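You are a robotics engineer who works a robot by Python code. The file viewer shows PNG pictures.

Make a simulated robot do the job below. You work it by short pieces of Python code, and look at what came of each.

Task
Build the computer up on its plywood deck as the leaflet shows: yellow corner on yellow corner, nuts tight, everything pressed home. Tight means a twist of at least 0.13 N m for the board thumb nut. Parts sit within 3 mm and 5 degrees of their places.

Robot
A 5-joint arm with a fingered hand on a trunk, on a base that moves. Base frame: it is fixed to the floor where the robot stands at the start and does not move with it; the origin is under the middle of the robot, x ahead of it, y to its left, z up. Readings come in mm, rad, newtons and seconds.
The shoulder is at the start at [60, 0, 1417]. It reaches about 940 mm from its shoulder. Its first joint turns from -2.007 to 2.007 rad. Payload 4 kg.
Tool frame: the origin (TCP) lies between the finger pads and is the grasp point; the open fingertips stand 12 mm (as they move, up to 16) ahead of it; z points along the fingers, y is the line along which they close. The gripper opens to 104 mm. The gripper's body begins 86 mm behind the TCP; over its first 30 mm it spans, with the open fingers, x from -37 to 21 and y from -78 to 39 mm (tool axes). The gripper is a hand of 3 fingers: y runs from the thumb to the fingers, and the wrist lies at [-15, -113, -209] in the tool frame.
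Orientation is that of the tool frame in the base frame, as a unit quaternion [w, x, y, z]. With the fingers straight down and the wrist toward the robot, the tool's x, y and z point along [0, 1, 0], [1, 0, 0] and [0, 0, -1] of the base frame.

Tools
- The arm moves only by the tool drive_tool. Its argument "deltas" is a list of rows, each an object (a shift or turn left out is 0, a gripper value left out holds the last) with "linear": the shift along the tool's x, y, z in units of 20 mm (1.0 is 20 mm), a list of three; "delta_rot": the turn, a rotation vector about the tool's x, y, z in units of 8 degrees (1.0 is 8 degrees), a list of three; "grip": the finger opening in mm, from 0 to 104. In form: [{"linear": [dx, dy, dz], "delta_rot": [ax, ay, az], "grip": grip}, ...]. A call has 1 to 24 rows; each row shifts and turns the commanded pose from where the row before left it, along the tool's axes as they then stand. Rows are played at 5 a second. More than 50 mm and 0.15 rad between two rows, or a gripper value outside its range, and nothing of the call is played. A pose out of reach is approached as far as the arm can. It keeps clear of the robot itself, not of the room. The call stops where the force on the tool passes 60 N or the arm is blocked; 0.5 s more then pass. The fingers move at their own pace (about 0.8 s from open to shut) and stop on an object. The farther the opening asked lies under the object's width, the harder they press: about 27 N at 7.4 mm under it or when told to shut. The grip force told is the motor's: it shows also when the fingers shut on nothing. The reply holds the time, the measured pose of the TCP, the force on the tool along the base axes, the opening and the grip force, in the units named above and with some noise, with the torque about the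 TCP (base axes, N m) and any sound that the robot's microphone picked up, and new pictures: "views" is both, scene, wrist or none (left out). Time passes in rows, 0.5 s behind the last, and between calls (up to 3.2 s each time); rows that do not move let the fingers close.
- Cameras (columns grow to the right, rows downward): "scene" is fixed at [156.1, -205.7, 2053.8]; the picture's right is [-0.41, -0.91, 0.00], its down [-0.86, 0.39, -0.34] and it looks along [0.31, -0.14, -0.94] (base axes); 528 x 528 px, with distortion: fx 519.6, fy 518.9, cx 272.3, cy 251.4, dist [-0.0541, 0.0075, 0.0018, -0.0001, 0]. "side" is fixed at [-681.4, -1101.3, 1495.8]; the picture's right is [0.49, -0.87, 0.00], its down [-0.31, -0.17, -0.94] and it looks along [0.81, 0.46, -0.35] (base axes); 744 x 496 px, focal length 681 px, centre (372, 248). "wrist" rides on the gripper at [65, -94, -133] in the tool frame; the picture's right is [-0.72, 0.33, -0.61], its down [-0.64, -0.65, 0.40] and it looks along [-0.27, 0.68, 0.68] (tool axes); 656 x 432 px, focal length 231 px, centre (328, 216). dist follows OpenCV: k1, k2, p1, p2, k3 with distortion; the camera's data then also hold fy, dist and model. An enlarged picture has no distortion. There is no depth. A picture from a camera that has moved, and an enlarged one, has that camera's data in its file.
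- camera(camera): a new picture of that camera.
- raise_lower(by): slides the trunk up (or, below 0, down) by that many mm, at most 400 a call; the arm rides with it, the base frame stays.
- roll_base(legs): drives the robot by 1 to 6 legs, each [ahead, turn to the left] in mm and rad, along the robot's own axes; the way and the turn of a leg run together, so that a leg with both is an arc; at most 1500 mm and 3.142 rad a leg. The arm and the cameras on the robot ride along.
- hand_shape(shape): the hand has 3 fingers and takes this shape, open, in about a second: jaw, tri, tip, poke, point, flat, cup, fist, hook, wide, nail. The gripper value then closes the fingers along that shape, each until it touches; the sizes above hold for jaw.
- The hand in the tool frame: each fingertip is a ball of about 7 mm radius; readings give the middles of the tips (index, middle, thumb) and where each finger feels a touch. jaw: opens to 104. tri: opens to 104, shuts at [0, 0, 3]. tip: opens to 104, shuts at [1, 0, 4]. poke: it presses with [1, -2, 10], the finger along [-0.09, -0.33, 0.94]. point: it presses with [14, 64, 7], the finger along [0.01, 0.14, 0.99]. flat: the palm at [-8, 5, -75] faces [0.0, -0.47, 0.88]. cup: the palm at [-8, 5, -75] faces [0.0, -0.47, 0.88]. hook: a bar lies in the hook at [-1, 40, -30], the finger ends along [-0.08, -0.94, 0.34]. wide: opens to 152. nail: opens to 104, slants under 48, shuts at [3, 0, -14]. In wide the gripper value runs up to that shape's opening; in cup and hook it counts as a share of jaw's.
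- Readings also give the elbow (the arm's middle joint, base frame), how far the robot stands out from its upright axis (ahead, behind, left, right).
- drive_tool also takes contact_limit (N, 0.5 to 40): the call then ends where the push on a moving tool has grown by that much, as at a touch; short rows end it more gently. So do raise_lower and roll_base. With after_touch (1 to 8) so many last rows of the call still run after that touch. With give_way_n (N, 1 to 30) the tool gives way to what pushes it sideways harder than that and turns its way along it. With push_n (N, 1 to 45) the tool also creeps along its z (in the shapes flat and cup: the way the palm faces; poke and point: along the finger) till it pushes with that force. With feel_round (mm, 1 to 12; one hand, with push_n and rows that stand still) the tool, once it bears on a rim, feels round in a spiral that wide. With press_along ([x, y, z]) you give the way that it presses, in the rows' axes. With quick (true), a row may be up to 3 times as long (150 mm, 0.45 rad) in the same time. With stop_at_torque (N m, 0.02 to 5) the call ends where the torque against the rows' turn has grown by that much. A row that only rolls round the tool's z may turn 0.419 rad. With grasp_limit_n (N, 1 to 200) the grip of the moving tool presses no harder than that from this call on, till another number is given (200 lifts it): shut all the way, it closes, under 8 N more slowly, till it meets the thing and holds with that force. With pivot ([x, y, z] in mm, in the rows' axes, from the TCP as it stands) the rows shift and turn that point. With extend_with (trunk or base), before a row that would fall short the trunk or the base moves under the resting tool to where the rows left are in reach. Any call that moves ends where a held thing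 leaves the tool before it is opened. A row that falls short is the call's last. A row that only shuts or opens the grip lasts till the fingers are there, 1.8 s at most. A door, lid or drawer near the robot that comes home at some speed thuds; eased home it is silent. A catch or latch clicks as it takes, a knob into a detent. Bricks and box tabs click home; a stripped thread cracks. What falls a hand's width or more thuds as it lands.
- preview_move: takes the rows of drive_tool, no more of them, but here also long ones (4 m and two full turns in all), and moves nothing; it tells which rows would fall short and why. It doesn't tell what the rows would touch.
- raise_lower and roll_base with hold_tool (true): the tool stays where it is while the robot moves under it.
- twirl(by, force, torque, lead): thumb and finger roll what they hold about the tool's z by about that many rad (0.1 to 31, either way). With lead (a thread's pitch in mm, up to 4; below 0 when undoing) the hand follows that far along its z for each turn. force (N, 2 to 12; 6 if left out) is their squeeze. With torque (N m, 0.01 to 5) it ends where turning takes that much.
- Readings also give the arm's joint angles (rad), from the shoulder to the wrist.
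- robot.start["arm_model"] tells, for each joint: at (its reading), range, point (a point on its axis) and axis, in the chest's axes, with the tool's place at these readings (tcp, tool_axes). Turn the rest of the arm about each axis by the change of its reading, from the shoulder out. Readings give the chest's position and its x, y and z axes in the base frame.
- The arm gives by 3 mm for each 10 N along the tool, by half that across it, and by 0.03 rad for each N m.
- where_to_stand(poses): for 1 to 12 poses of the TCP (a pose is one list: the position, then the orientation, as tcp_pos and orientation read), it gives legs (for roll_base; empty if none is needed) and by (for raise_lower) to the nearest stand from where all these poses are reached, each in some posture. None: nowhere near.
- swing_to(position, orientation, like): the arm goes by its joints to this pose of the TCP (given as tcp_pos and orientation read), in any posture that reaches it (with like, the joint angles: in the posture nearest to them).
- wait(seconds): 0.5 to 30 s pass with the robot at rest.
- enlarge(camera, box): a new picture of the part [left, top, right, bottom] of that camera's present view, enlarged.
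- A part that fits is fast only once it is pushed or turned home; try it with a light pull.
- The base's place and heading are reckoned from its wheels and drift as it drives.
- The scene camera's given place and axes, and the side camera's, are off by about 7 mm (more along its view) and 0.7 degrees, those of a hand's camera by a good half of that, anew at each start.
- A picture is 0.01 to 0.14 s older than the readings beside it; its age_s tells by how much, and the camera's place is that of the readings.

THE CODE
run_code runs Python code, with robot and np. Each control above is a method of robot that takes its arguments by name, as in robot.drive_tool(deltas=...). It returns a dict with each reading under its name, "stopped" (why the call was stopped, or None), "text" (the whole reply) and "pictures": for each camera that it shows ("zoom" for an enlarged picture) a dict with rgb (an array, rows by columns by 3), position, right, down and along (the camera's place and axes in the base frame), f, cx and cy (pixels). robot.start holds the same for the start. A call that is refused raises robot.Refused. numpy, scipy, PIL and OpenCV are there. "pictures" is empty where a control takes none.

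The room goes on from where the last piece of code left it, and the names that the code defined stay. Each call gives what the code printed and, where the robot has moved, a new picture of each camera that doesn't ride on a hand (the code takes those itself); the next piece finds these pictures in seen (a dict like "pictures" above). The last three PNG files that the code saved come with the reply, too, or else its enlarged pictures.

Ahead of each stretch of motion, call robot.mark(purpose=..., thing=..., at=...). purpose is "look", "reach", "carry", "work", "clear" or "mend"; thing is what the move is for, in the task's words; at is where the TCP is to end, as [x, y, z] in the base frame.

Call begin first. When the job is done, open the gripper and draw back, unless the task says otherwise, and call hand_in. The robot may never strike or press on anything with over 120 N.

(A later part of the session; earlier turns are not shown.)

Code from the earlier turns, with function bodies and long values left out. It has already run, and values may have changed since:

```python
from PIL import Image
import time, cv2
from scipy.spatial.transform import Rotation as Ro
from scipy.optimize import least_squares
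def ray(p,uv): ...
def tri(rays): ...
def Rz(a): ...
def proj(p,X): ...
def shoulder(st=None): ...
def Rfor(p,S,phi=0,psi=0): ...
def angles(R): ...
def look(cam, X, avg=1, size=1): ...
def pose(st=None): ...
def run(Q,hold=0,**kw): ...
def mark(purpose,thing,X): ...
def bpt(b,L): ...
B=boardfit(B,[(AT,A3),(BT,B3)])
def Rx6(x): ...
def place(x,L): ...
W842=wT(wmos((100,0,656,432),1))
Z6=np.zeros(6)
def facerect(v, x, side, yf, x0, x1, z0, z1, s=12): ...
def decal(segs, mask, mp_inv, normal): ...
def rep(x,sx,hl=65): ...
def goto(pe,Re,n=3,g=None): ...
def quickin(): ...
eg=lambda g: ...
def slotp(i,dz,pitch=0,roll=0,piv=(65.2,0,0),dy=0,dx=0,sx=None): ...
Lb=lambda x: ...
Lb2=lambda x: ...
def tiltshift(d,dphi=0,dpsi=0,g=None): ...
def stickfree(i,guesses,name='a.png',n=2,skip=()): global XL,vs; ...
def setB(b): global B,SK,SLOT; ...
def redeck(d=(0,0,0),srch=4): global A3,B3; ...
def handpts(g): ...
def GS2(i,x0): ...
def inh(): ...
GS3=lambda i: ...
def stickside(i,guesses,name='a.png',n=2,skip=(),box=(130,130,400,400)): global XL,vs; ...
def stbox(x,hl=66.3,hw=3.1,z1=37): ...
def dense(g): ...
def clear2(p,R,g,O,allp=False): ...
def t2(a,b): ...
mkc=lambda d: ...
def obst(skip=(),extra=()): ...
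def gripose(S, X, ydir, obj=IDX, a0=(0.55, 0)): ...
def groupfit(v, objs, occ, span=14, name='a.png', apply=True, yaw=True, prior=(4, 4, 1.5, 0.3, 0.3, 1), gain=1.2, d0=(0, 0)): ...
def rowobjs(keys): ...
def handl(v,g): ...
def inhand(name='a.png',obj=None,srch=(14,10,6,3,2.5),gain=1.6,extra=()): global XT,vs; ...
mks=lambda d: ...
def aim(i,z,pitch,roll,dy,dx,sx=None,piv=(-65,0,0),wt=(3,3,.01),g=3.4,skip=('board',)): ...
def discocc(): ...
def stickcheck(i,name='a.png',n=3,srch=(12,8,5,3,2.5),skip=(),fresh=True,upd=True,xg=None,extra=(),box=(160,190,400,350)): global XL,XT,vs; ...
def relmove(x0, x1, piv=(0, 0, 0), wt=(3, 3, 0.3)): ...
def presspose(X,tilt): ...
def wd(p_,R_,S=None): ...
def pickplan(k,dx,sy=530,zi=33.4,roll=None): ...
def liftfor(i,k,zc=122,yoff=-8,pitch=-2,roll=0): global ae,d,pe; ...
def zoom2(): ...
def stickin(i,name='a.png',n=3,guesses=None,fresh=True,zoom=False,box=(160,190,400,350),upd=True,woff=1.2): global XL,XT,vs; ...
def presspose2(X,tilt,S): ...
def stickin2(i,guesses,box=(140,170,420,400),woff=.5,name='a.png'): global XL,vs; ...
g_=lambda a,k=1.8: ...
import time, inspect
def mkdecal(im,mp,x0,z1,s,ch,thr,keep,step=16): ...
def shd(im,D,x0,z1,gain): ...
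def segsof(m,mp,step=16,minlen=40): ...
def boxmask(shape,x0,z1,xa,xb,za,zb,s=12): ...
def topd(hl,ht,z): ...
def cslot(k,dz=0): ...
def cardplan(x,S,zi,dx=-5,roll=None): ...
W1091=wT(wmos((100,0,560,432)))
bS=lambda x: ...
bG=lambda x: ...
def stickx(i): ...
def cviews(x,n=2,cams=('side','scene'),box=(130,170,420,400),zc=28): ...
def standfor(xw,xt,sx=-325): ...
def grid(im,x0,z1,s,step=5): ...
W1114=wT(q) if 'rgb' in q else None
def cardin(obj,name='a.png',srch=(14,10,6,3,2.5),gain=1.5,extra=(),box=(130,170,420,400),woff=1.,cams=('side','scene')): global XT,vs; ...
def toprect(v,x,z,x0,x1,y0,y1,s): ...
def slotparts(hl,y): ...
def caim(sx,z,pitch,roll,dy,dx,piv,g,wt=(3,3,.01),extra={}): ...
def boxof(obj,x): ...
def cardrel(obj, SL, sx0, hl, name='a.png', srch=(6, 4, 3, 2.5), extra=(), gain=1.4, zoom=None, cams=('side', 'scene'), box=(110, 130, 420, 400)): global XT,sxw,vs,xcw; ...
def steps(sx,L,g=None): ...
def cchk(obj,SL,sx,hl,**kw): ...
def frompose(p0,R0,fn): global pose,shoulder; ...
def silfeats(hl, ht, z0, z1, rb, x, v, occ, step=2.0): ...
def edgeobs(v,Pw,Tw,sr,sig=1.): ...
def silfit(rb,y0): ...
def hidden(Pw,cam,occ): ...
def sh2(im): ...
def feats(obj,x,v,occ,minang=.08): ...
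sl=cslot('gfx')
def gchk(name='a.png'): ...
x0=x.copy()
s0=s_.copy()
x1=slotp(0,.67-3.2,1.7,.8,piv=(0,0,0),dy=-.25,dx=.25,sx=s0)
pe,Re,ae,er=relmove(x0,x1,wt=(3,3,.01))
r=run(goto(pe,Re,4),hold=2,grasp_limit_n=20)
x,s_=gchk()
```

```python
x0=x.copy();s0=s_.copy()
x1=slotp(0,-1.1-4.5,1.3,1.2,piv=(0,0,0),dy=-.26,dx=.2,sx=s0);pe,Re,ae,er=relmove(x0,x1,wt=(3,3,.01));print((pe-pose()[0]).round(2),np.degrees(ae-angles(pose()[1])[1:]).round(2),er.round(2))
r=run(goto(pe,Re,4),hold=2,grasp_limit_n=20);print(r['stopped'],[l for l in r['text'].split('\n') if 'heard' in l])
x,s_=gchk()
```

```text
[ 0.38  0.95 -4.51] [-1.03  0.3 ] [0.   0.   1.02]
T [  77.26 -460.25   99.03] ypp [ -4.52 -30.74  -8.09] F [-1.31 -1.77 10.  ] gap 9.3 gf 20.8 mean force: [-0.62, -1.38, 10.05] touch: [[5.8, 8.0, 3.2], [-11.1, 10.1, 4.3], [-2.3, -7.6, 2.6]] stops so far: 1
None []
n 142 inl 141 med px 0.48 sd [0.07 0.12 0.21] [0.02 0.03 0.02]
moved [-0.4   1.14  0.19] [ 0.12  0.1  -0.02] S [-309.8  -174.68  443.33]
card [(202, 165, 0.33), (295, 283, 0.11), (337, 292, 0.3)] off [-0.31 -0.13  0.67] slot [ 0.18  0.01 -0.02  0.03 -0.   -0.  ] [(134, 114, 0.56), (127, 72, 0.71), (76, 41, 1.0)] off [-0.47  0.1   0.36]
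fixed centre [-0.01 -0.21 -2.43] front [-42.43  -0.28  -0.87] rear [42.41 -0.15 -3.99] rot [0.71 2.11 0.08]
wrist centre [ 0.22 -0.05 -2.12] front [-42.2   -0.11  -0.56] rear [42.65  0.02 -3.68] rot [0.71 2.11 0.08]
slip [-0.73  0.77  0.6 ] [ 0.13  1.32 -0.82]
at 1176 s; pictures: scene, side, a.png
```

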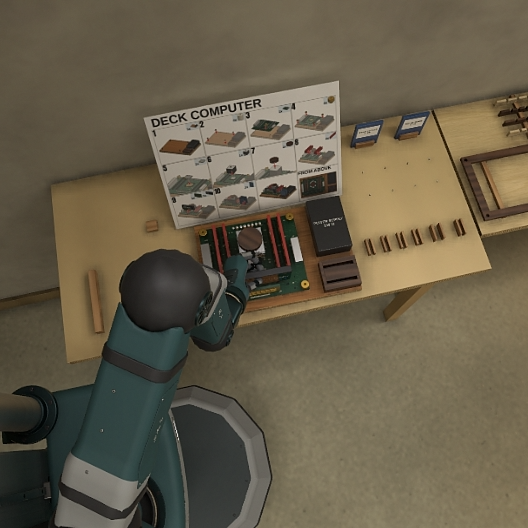

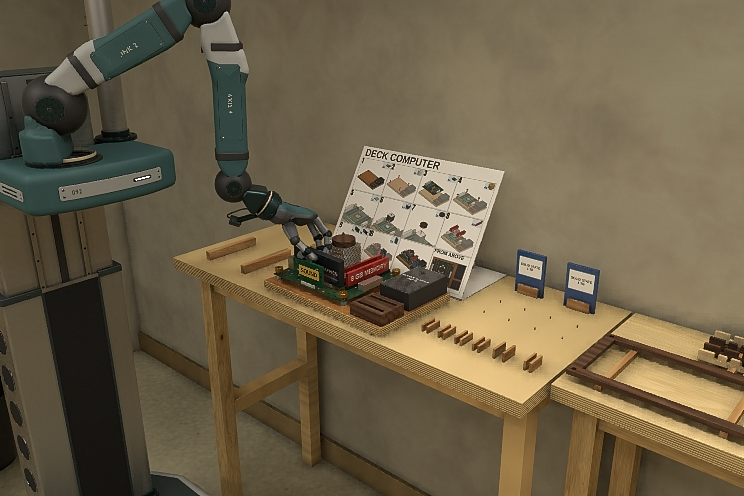

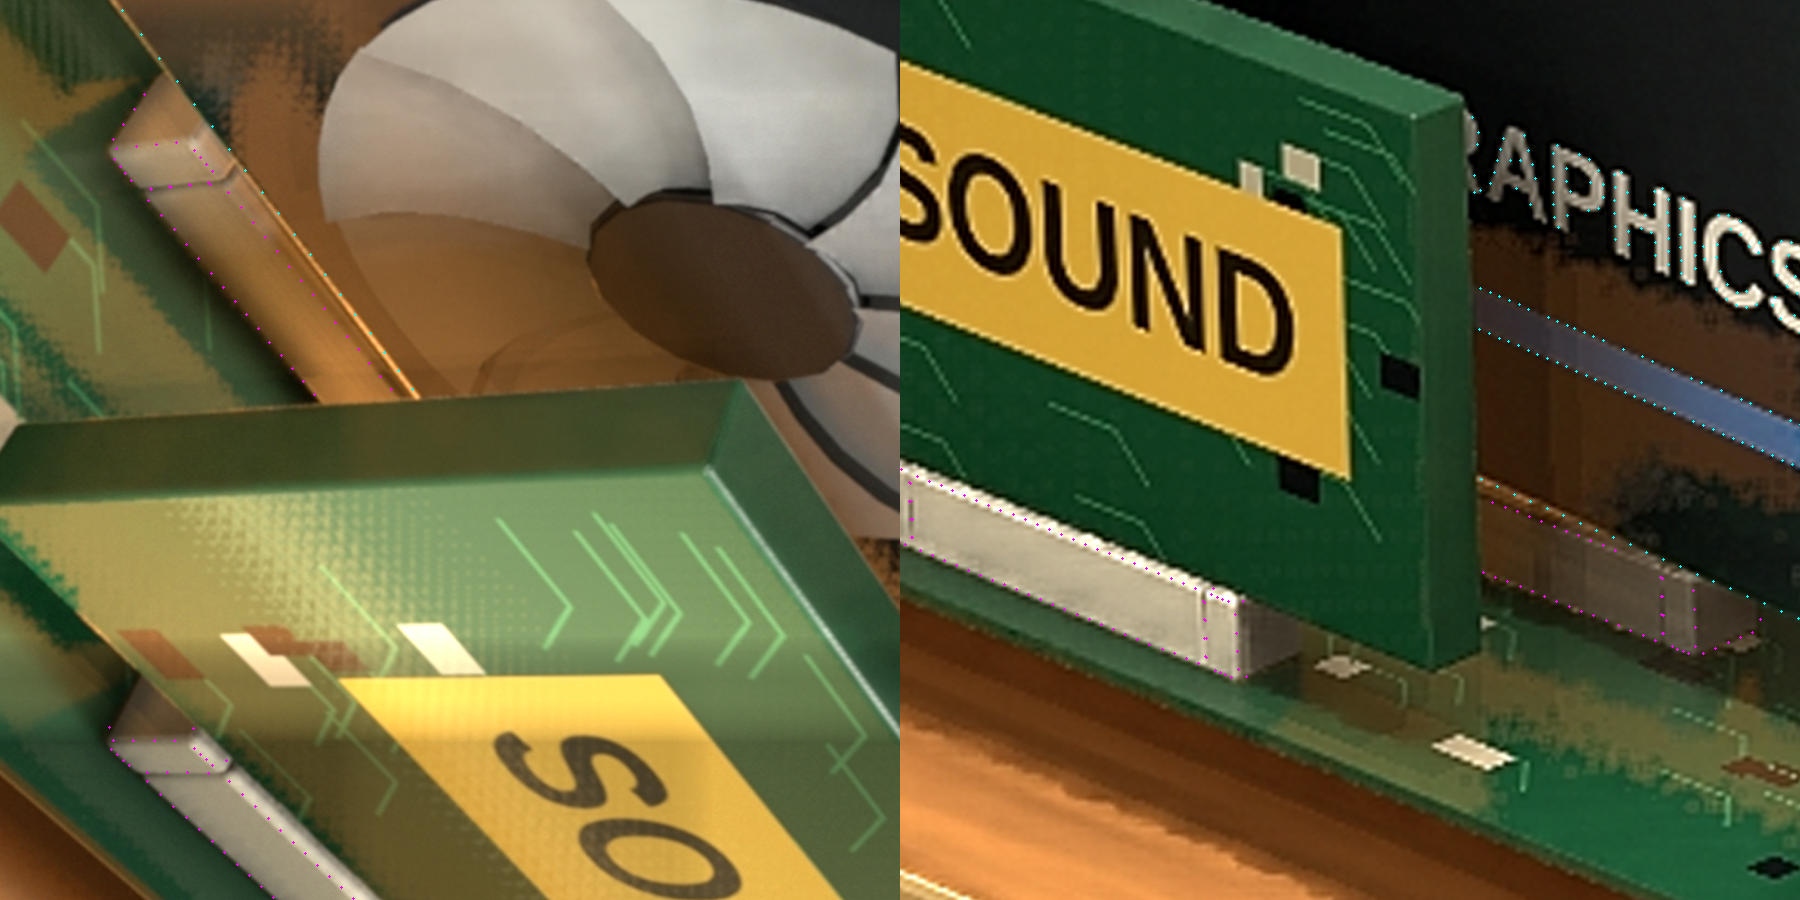

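```python
r=run(steps(sl,[[.12,-.15,-1.7]]*3),hold=2,grasp_limit_n=20);print(r['stopped'],[l for l in r['text'].split('\n') if 'heard' in l])
x,s_=gchk()
```

```text
T [  76.48 -459.95   98.03] ypp [ -4.57 -30.84  -8.16] F [-0.96 -0.85 17.3 ] gap 9.6 gf 19.9 mean force: [-0.03, -0.3, 17.33] touch: [[6.0, 8.4, 3.8], [-10.7, 9.3, 4.3], [-2.6, -5.0, 3.0]] stops so far: 1
None []
n 141 inl 140 med px 0.48 sd [0.07 0.11 0.2 ] [0.02 0.03 0.02]
moved [-0.31  0.64 -1.29] [0.09 0.12 0.01] S [-311.03 -173.39  443.24]
card [(128, 92, 0.66), (296, 281, 0.12), (321, 274, 0.32)] off [-0.32 -0.08  0.64] slot [ 0.2   0.17  0.1   0.02 -0.   -0.12] [(116, 104, 0.48), (111, 69, 0.52), (76, 44, 0.61)] off [-0.5   0.11  0.33]
fixed centre [-0.06 -0.19 -4.31] front [-42.47  -0.34  -2.4 ] rear [42.35 -0.05 -6.21] rot [1.35 2.57 0.17]
wrist centre [ 0.13 -0.01 -4.  ] front [-42.28  -0.15  -2.09] rear [42.54  0.14 -5.9 ] rot [1.35 2.57 0.17]
slip [0.65 0.56 0.69] [ 0.89 -0.01  0.1 ]
at 1177 s; pictures: scene, side, a.png
```

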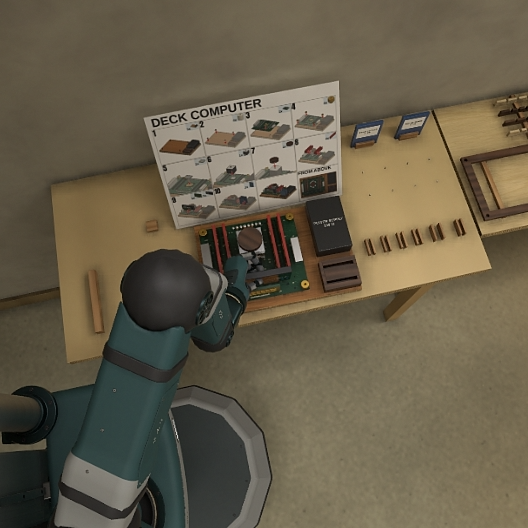

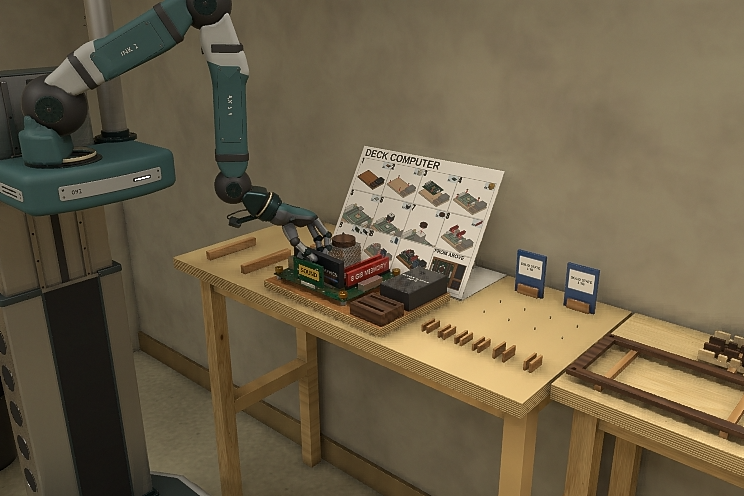

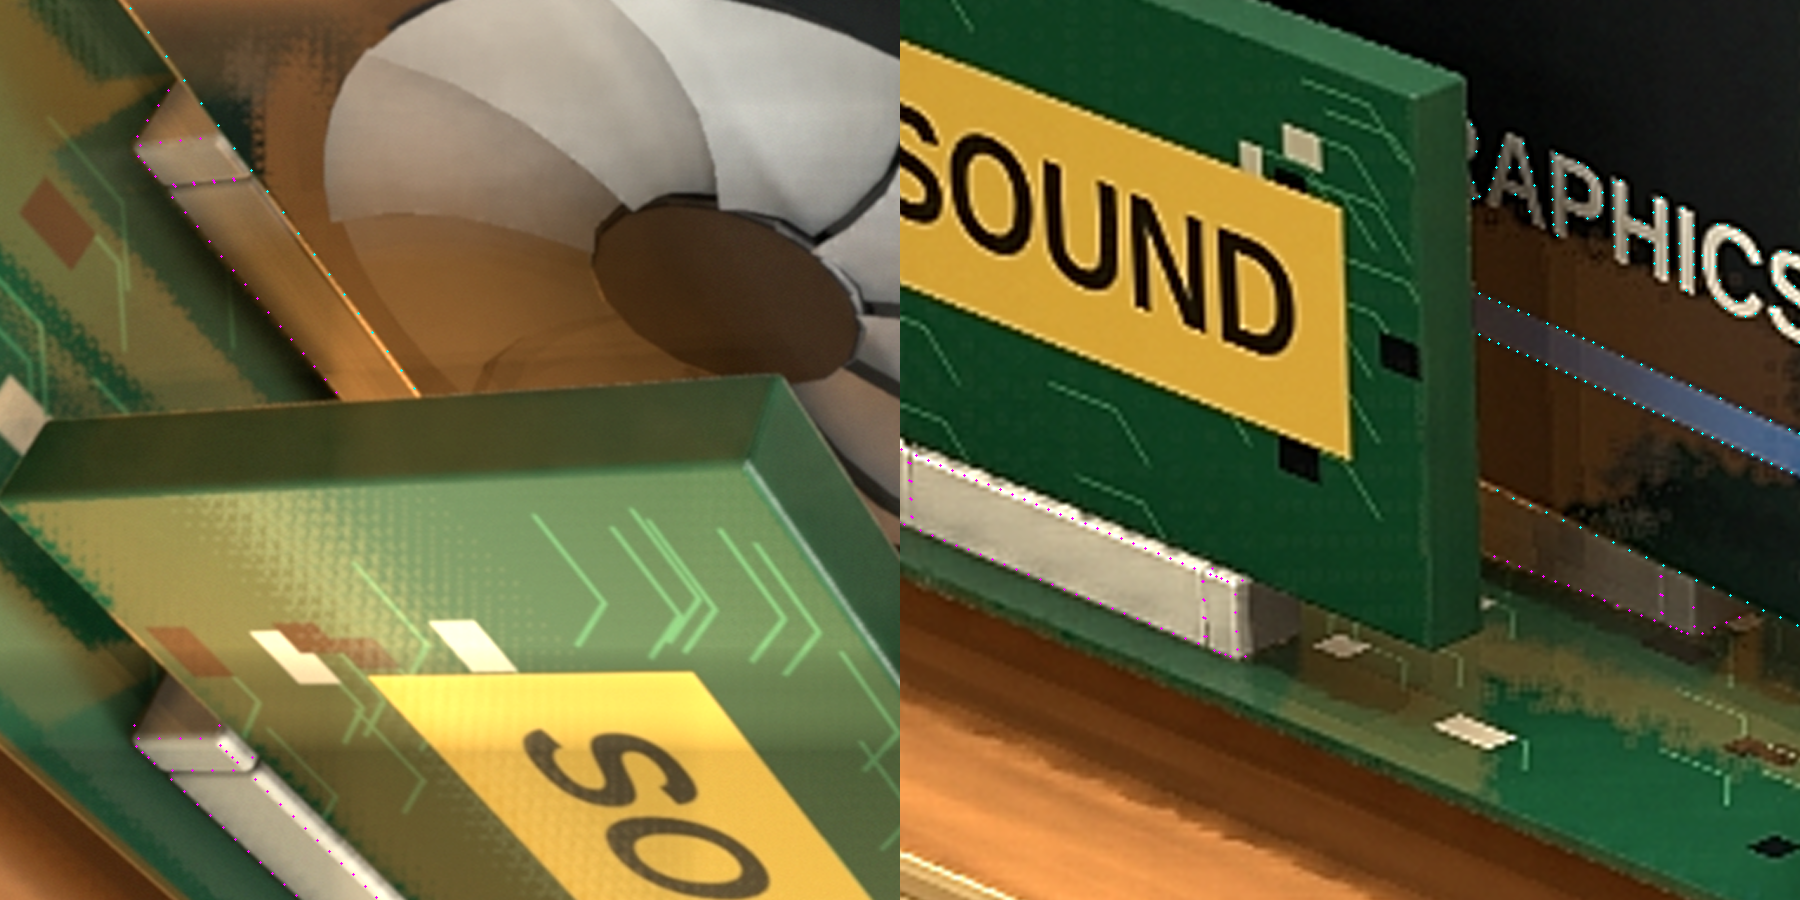

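```python
Q=[];p,R=pose();S=shoulder();a=angles(R)[1:];d0=Rfor(p,S,*a).T@R
for k in (1,2,3,4):
    pp=p+Rx6(sl)@np.array([-.8,.1,-1.1])*k;Q.append((pp,Rfor(pp,S,*(a+np.radians([-.2*k,0])))@d0,None))
r=run(Q,hold=2,grasp_limit_n=20,contact_limit=12);print(r['stopped'],[l for l in r['text'].split('\n') if 'heard' in l])
x,s_=gchk()
```

```text
T [  77.42 -456.68   93.39] ypp [ -3.58 -31.67  -8.27] F [ 1.09  0.26 22.4 ] gap 9.8 gf 19.8 mean force: [0.68, 0.0, 21.71] touch: [[5.9, 7.9, 4.0], [-11.1, 10.5, 4.2], [-4.1, -6.1, 2.3]] heard: snap stops so far: 1
None ['heard: snap']
n 139 inl 138 med px 0.47 sd [0.07 0.12 0.2 ] [0.02 0.03 0.02]
moved [-0.53 -0.12  0.39] [ 0.07  0.08 -0.04] S [-311.8  -173.26  443.64]
card [(106, 74, 0.46), (284, 283, 0.11), (334, 275, 0.32)] off [-0.24 -0.04  0.56] slot [ 0.23  0.13  0.06  0.01  0.01 -0.01] [(105, 100, 0.45), (112, 69, 0.59), (76, 44, 0.6)] off [-0.31 -0.31 -0.07]
fixed centre [ 0.17 -0.24 -6.41] front [-42.28  -0.37  -6.41] rear [42.62 -0.11 -6.4 ] rot [ 0.56 -0.01  0.18]
wrist centre [-0.11 -0.17 -5.78] front [-42.56  -0.3   -5.79] rear [42.34 -0.04 -5.78] rot [ 0.56 -0.01  0.18]
slip [-0.74 -1.92  0.71] [-2.07 -0.69 -0.83]
at 1178 s; pictures: scene, side, a.png
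```

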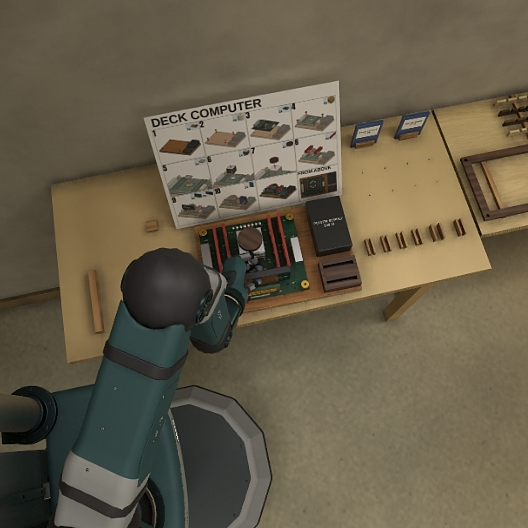

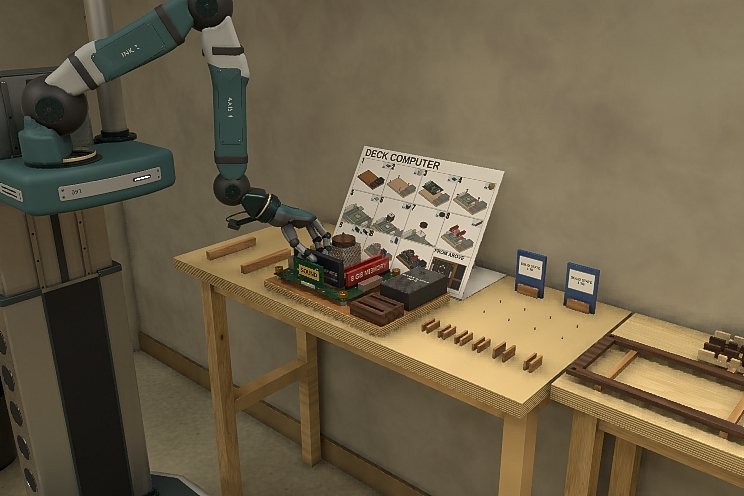

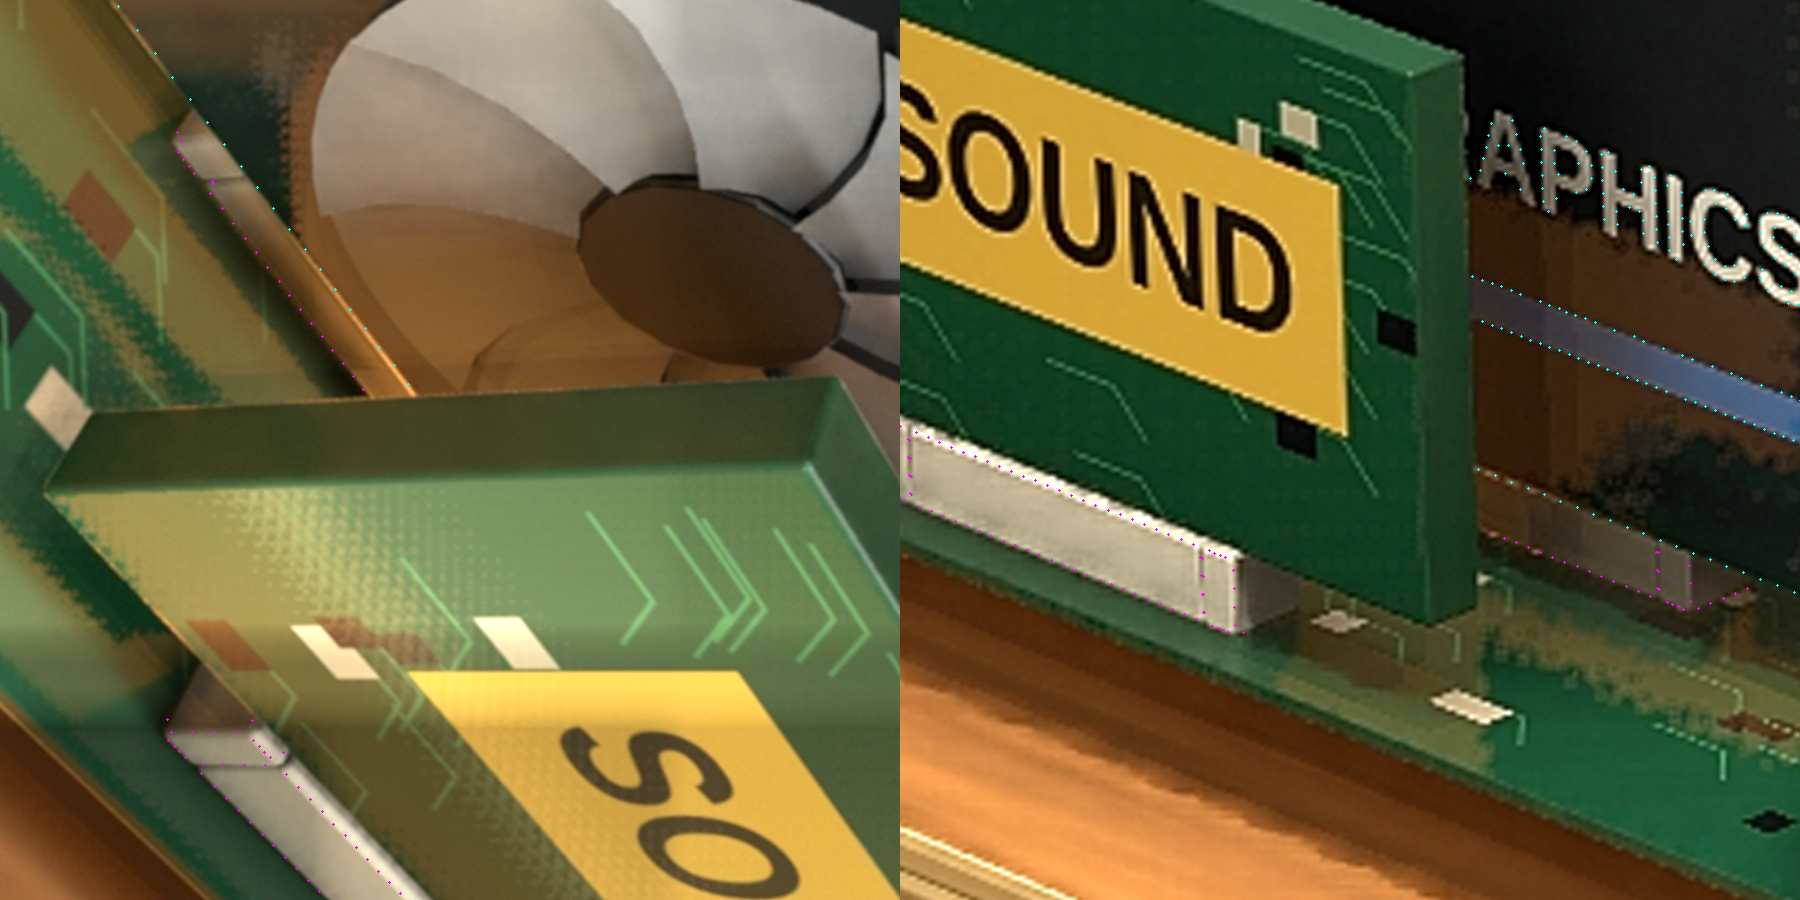

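```python
print(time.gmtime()[3:5]);p,R=pose();print(clear2(p,R,9.8,obst(('gfx','board')),True),clear2(p,R,14.5,obst(('gfx','board')),True),obst()['ssd'],obst()['bay'],obst()['psu'])
SA=[look(c,np.array([390,-860,45.]),4) for c in ('side','scene')];SBv=[look(c,np.array([65,-650,40.]),4) for c in ('side','scene')]
def fit_(v,h=760,gain=1.4): im=np.clip(v['rgb']*gain,0,255).astype(np.uint8);return cv2.resize(im,(int(im.shape[1]*h/im.shape[0]),h),interpolation=cv2.INTER_CUBIC)
Image.fromarray(np.hstack([fit_(v) for v in SA])).save('a.png');Image.fromarray(np.hstack([fit_(v,gain=1.8) for v in SBv])).save('b.png');print([v['rgb'].shape for v in SA])
```

```text
(11, 53)
[('snd', (1.1, 15)), ('disc', (12.5, 11)), ('hs', (19.8, 10))] [('snd', (-1.0, 15)), ('disc', (11.5, 11)), ('hs', (18.4, 10))] (array([0., 0., 0., 0., 0., 0.]), array([ 380., -960.,    0.]), array([ 405., -765.,  101.])) (array([0., 0., 0., 0., 0., 0.]), array([  22.94, -692.42,    0.  ]), array([  95.84, -605.83,   48.  ])) (array([0., 0., 0., 0., 0., 0.]), array([ 111.92, -695.74,    0.  ]), array([ 243.77, -609.83,   66.  ]))
[(496, 744, 3), (528, 528, 3)]
at 1178 s; pictures: a.png, b.png
```

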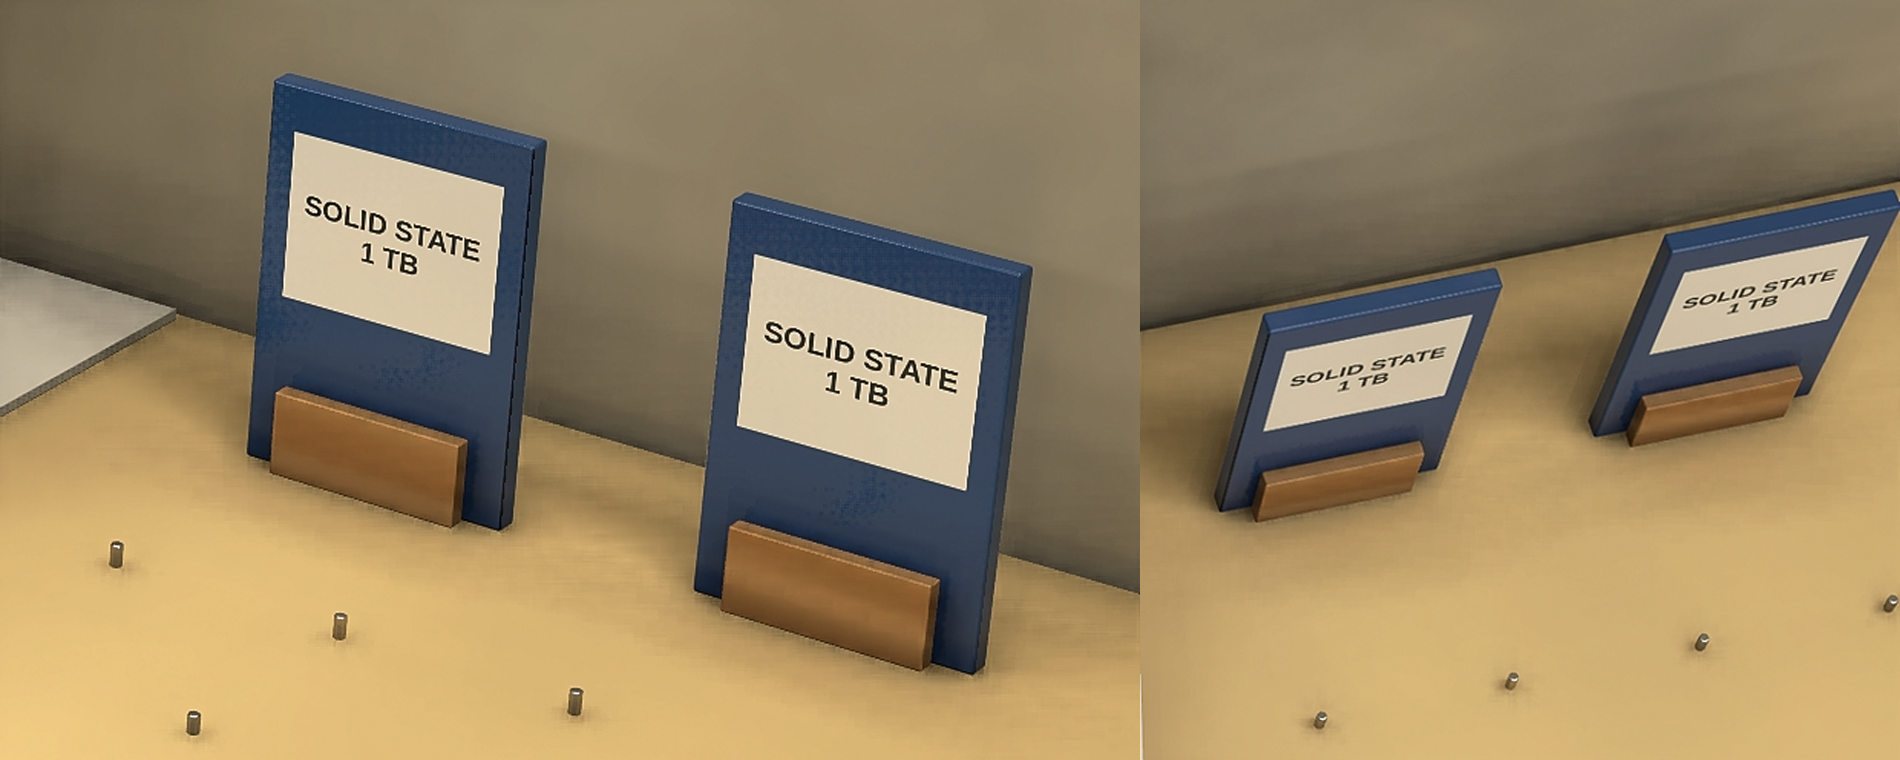

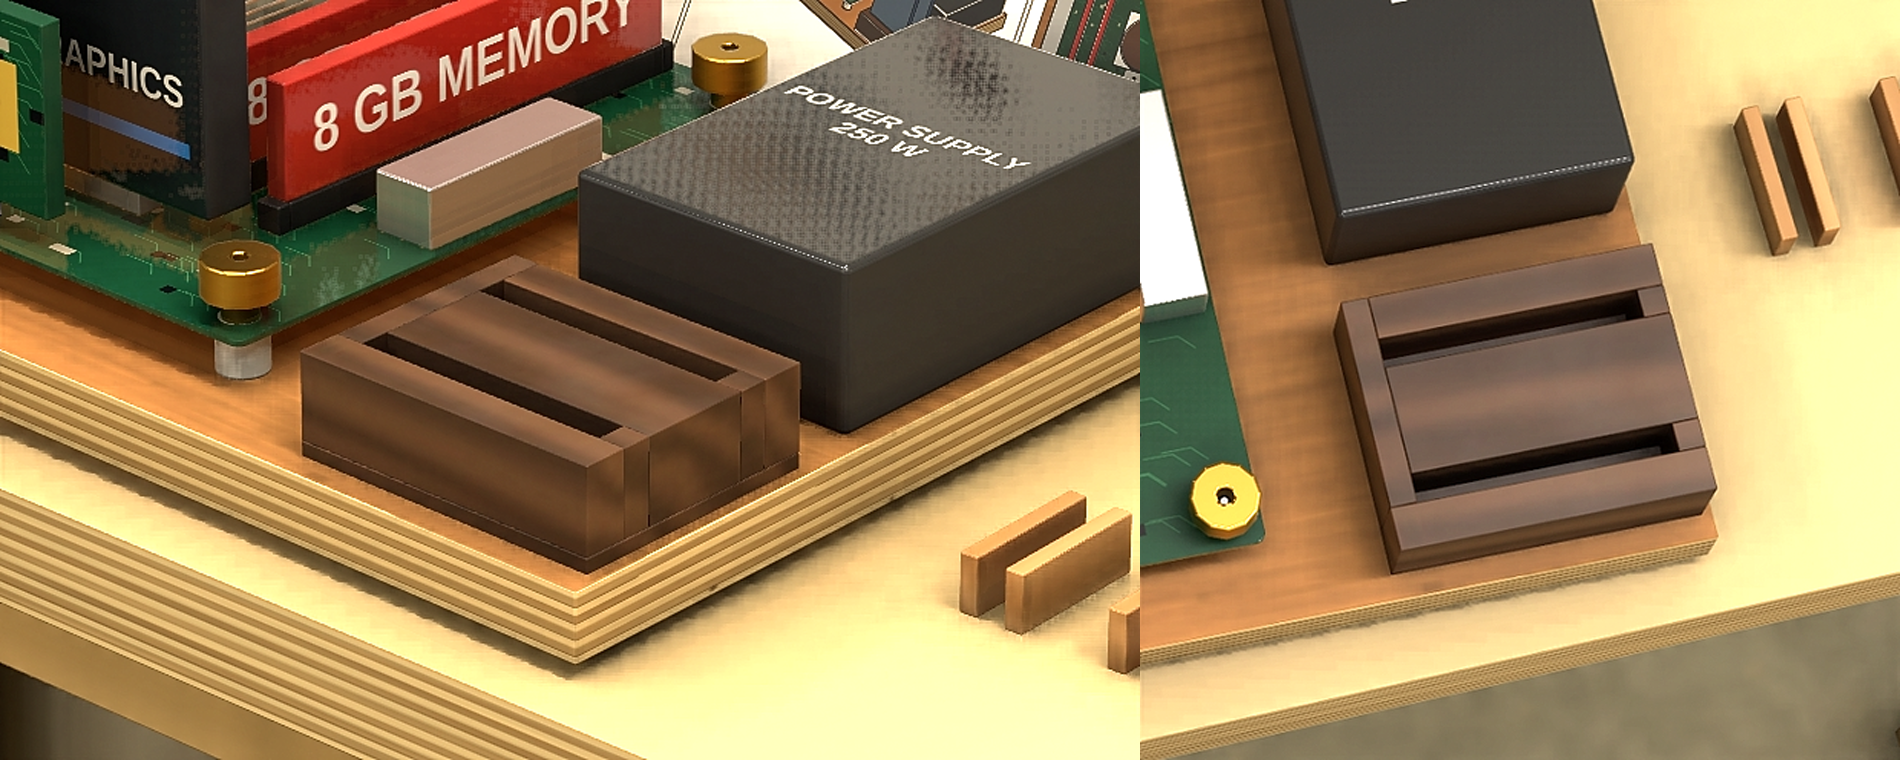

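```python
def px(v,u,off=0,h=760): k=h/v['rgb'].shape[0];return (np.array(u,float)-[off,0]+.5)/k-.5
pts=[((275,82),(1264,318)),((533,149),(1502,284)),((734,201),(1666,240)),((249,454),(1222,510)),((500,530),(1437,469)),((695,591),(1597,436)),((274,473),(1257,520)),((279,394),(1265,485))]
for a,b in pts: print(tri([SA[0],SA[1]],[px(SA[0],a),px(SA[1],b,1140)]) if 'list' else '')
bx=np.r_[bpt(B,[0,0,0])[:2],0,0,0,np.radians(B[5]-90)*100]
Image.fromarray(np.vstack([np.hstack([grid(np.clip(toprect(v,bx,48,140,240,-122,-36,8)*g_n,0,255).astype(np.uint8),140,-36,8) for v,g_n in pr]) for pr in (((SBv[1],2),(SBv[0],2)),((W1114,1.6),(W842,1.6)))])).save('a.png')
```

```text
Traceback (most recent call last):
  File "code492", line 3, in <module>
    for a,b in pts: print(tri([SA[0],SA[1]],[px(SA[0],a),px(SA[1],b,1140)]) if 'list' else '')
                          ~~~^^^^^^^^^^^^^^^^^^^^^^^^^^^^^^^^^^^^^^^^^^^^^^
TypeError: tri() takes 1 positional argument but 2 were given
at 1178 s; pictures: none, as the robot has not moved
```

```python
for a,b in pts: print(tri([(SA[0],px(SA[0],a)),(SA[1],px(SA[1],b,1140))]))
bx=np.r_[bpt(B,[0,0,0])[:2],0,0,0,np.radians(B[5]-90)*100]
Image.fromarray(np.vstack([np.hstack([grid(np.clip(toprect(v,bx,48,140,240,-122,-36,9)*g_n,0,255).astype(np.uint8),140,-36,9) for v,g_n in pr]) for pr in (((SBv[1],2),(SBv[0],2)),((W1114,1.6),(W1091,1.6)))])).save('a.png')
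```

```text
Traceback (most recent call last):
  File "code493", line 1, in <module>
    for a,b in pts: print(tri([(SA[0],px(SA[0],a)),(SA[1],px(SA[1],b,1140))]))
                          ~~~^^^^^^^^^^^^^^^^^^^^^^^^^^^^^^^^^^^^^^^^^^^^^^^^
  File "code5", line 19, in tri
    M=np.eye(3)-np.outer(d,d);A+=M;b+=M@o
      ~~~~~~~~~^~~~~~~~~~~~~~
ValueError: operands could not be broadcast together with shapes (3,3) (2,2)
at 1178 s; pictures: none, as the robot has not moved
```

```python
for a,b in pts: print(tri([ray(SA[0],px(SA[0],a)),ray(SA[1],px(SA[1],b,1140))]))
bx=np.r_[bpt(B,[0,0,0])[:2],0,0,0,np.radians(B[5]-90)*100]
Image.fromarray(np.vstack([np.hstack([grid(np.clip(toprect(v,bx,48,140,240,-122,-36,9)*g_n,0,255).astype(np.uint8),140,-36,9) for v,g_n in pr]) for pr in (((SBv[1],2),(SBv[0],2)),((W1114,1.6),(W1091,1.6)))])).save('a.png')
```

```text
(array([ 396.29, -774.38,   98.4 ]), [1.4067360447777195, 1.4067360447777035])
(array([ 392.45, -844.56,   99.38]), [0.4200617214614985, 0.4200617214617091])
(array([ 396.03, -894.64,   98.59]), [1.1345546703453364, 1.1345546703453089])
(array([ 392.08, -776.02,    0.73]), [0.19742715706358968, 0.19742715706366812])
(array([ 391.65, -844.79,    0.77]), [0.14774278982089623, 0.14774278982082675])
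(array([ 391.71, -896.08,    0.65]), [0.23802262016529457, 0.23802262016515732])
(array([ 386.86, -785.92,    0.15]), [0.03254144940885304, 0.03254144940876621])
(array([ 387.04, -785.32,   21.  ]), [0.2691936268670262, 0.26919362686687986])
at 1178 s; pictures: a.png
```

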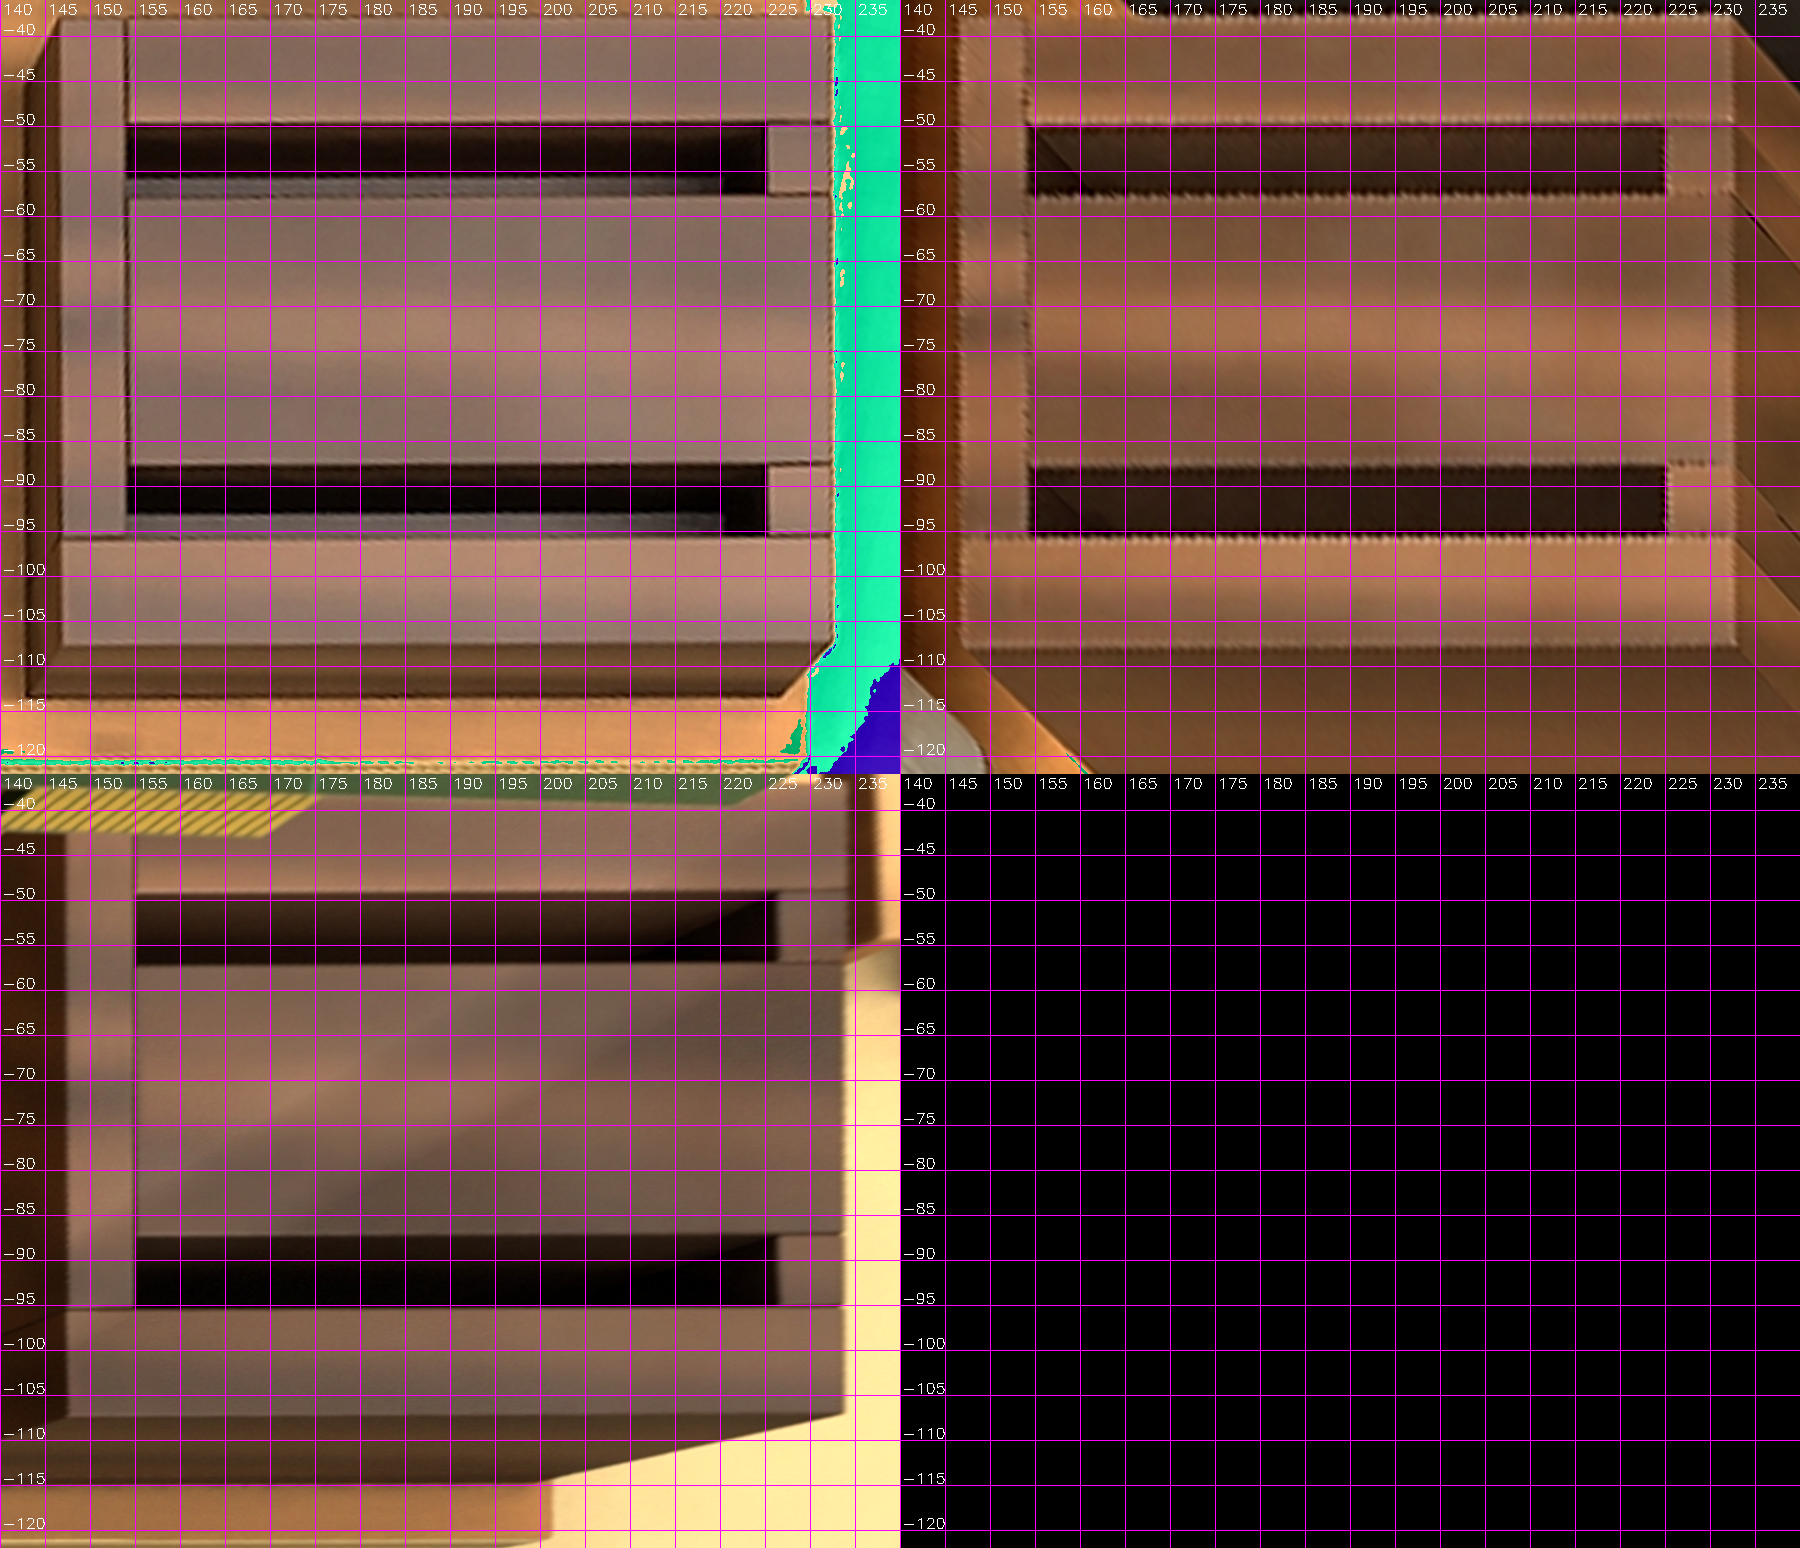

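```python
def bayx(k,dz=0):
    b=np.r_[bpt(B,[0,0,0])[:2],0,0,0,np.radians(B[5]-90)*100];return np.r_[place(b,[189.7,(-91.7,-53.7)[k],48+dz]),b[3:]]
HD=[(Z6,np.array([386.5,y_-25,0]),np.array([404.5,y_+25,21.3])) for y_ in (-810.5,-930.5)]
def ssdfit(views,x0,occ,rb,d0=(35,3.5,100)):
    y=np.r_[np.zeros(6),d0];X=lambda y:np.r_[x0[:3]+y[:3],Ro.from_matrix(Ro.from_rotvec(y[3:6]/100).as_matrix()@Rx6(x0)).as_rotvec()*100]
    for sr in (8,5,3,2.5):
        ob=[]
        for v in views:
            P,T,N=silfeats(y[6],y[7],0,y[8],rb,X(y),v,None);Pw=place(X(y),P);u,n,ok=edgeobs(v,Pw,T@Rx6(X(y)).T,sr);ok&=~hidden(Pw,v['position'],occ);ob.append((y.copy(),P,u,n,ok))
        res=lambda y:np.concatenate([((proj(v,place(X(y),P*y[6:]/yo[6:]))-u)*n).sum(1)[ok] for v,(yo,P,u,n,ok) in zip(views,ob)]+[[y[2]*2]])
        s_=least_squares(res,y,loss='cauchy',f_scale=.6);y=s_.x
    return X(y),y[6:],np.median(abs(s_.fun)),[place(X(y),o[1][o[4]]) for o in ob]
DX=[];DV=[]
for k,y_ in enumerate((-810.4,-930.4)):
    vv=[look(c,np.array([395,y_,50.]),5) for c in ('side','scene')];DV.append(vv)
    x,d,m,E=ssdfit(vv,np.array([395.3,y_,0,0,0,-157.08]),[HD[k]],1.);DX.append(x);print(x[:3],np.degrees(Ro.from_matrix(Rz(-np.pi/2).T@Rx6(x)).as_rotvec()),d,m)
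imD,mpD=facerect(DV[1][0],DX[1],0,-3.5,-36,36,40,101,s=12);imc,_=facerect(DV[1][1],DX[1],0,-3.5,-36,36,40,101,s=12)
gD=cv2.GaussianBlur(imD[...,0].astype(np.float32),(0,0),1.2);thr=(np.percentile(gD,20)+np.percentile(gD,80))/2;mD=(gD>thr)&boxmask(gD.shape,-36,101,-31,31,43,92)
DD=decal(segsof(mD,mpD,18),mD,lambda P:np.c_[(P[:,0]+36)*12,(101-P[:,2])*12],(0,-1,0))
def sh3(im):
    a=np.clip(im*1.3,0,255).astype(np.uint8).copy()
    for p_ in DD['P']: cv2.circle(a,(int((p_[0]+36)*12),int((101-p_[2])*12)),2,(255,0,255),-1)
    return a
Image.fromarray(np.hstack([sh3(imD),sh3(imc)])).save('a.png');print(bayx(0),bayx(1),len(DD['P']))
```

```text
[ 395.09 -809.87    0.15] [-0.07 -0.06  0.09] [34.9   3.51 99.86] 0.10887081735478538
[ 395.03 -929.95    0.16] [-0.09 -0.05  0.08] [34.92  3.47 99.88] 0.10856492100340992
[  39.41 -649.18   48.      0.      0.   -159.84] [  77.4  -650.23   48.      0.      0.   -159.84] 236
at 1178 s; pictures: a.png
```

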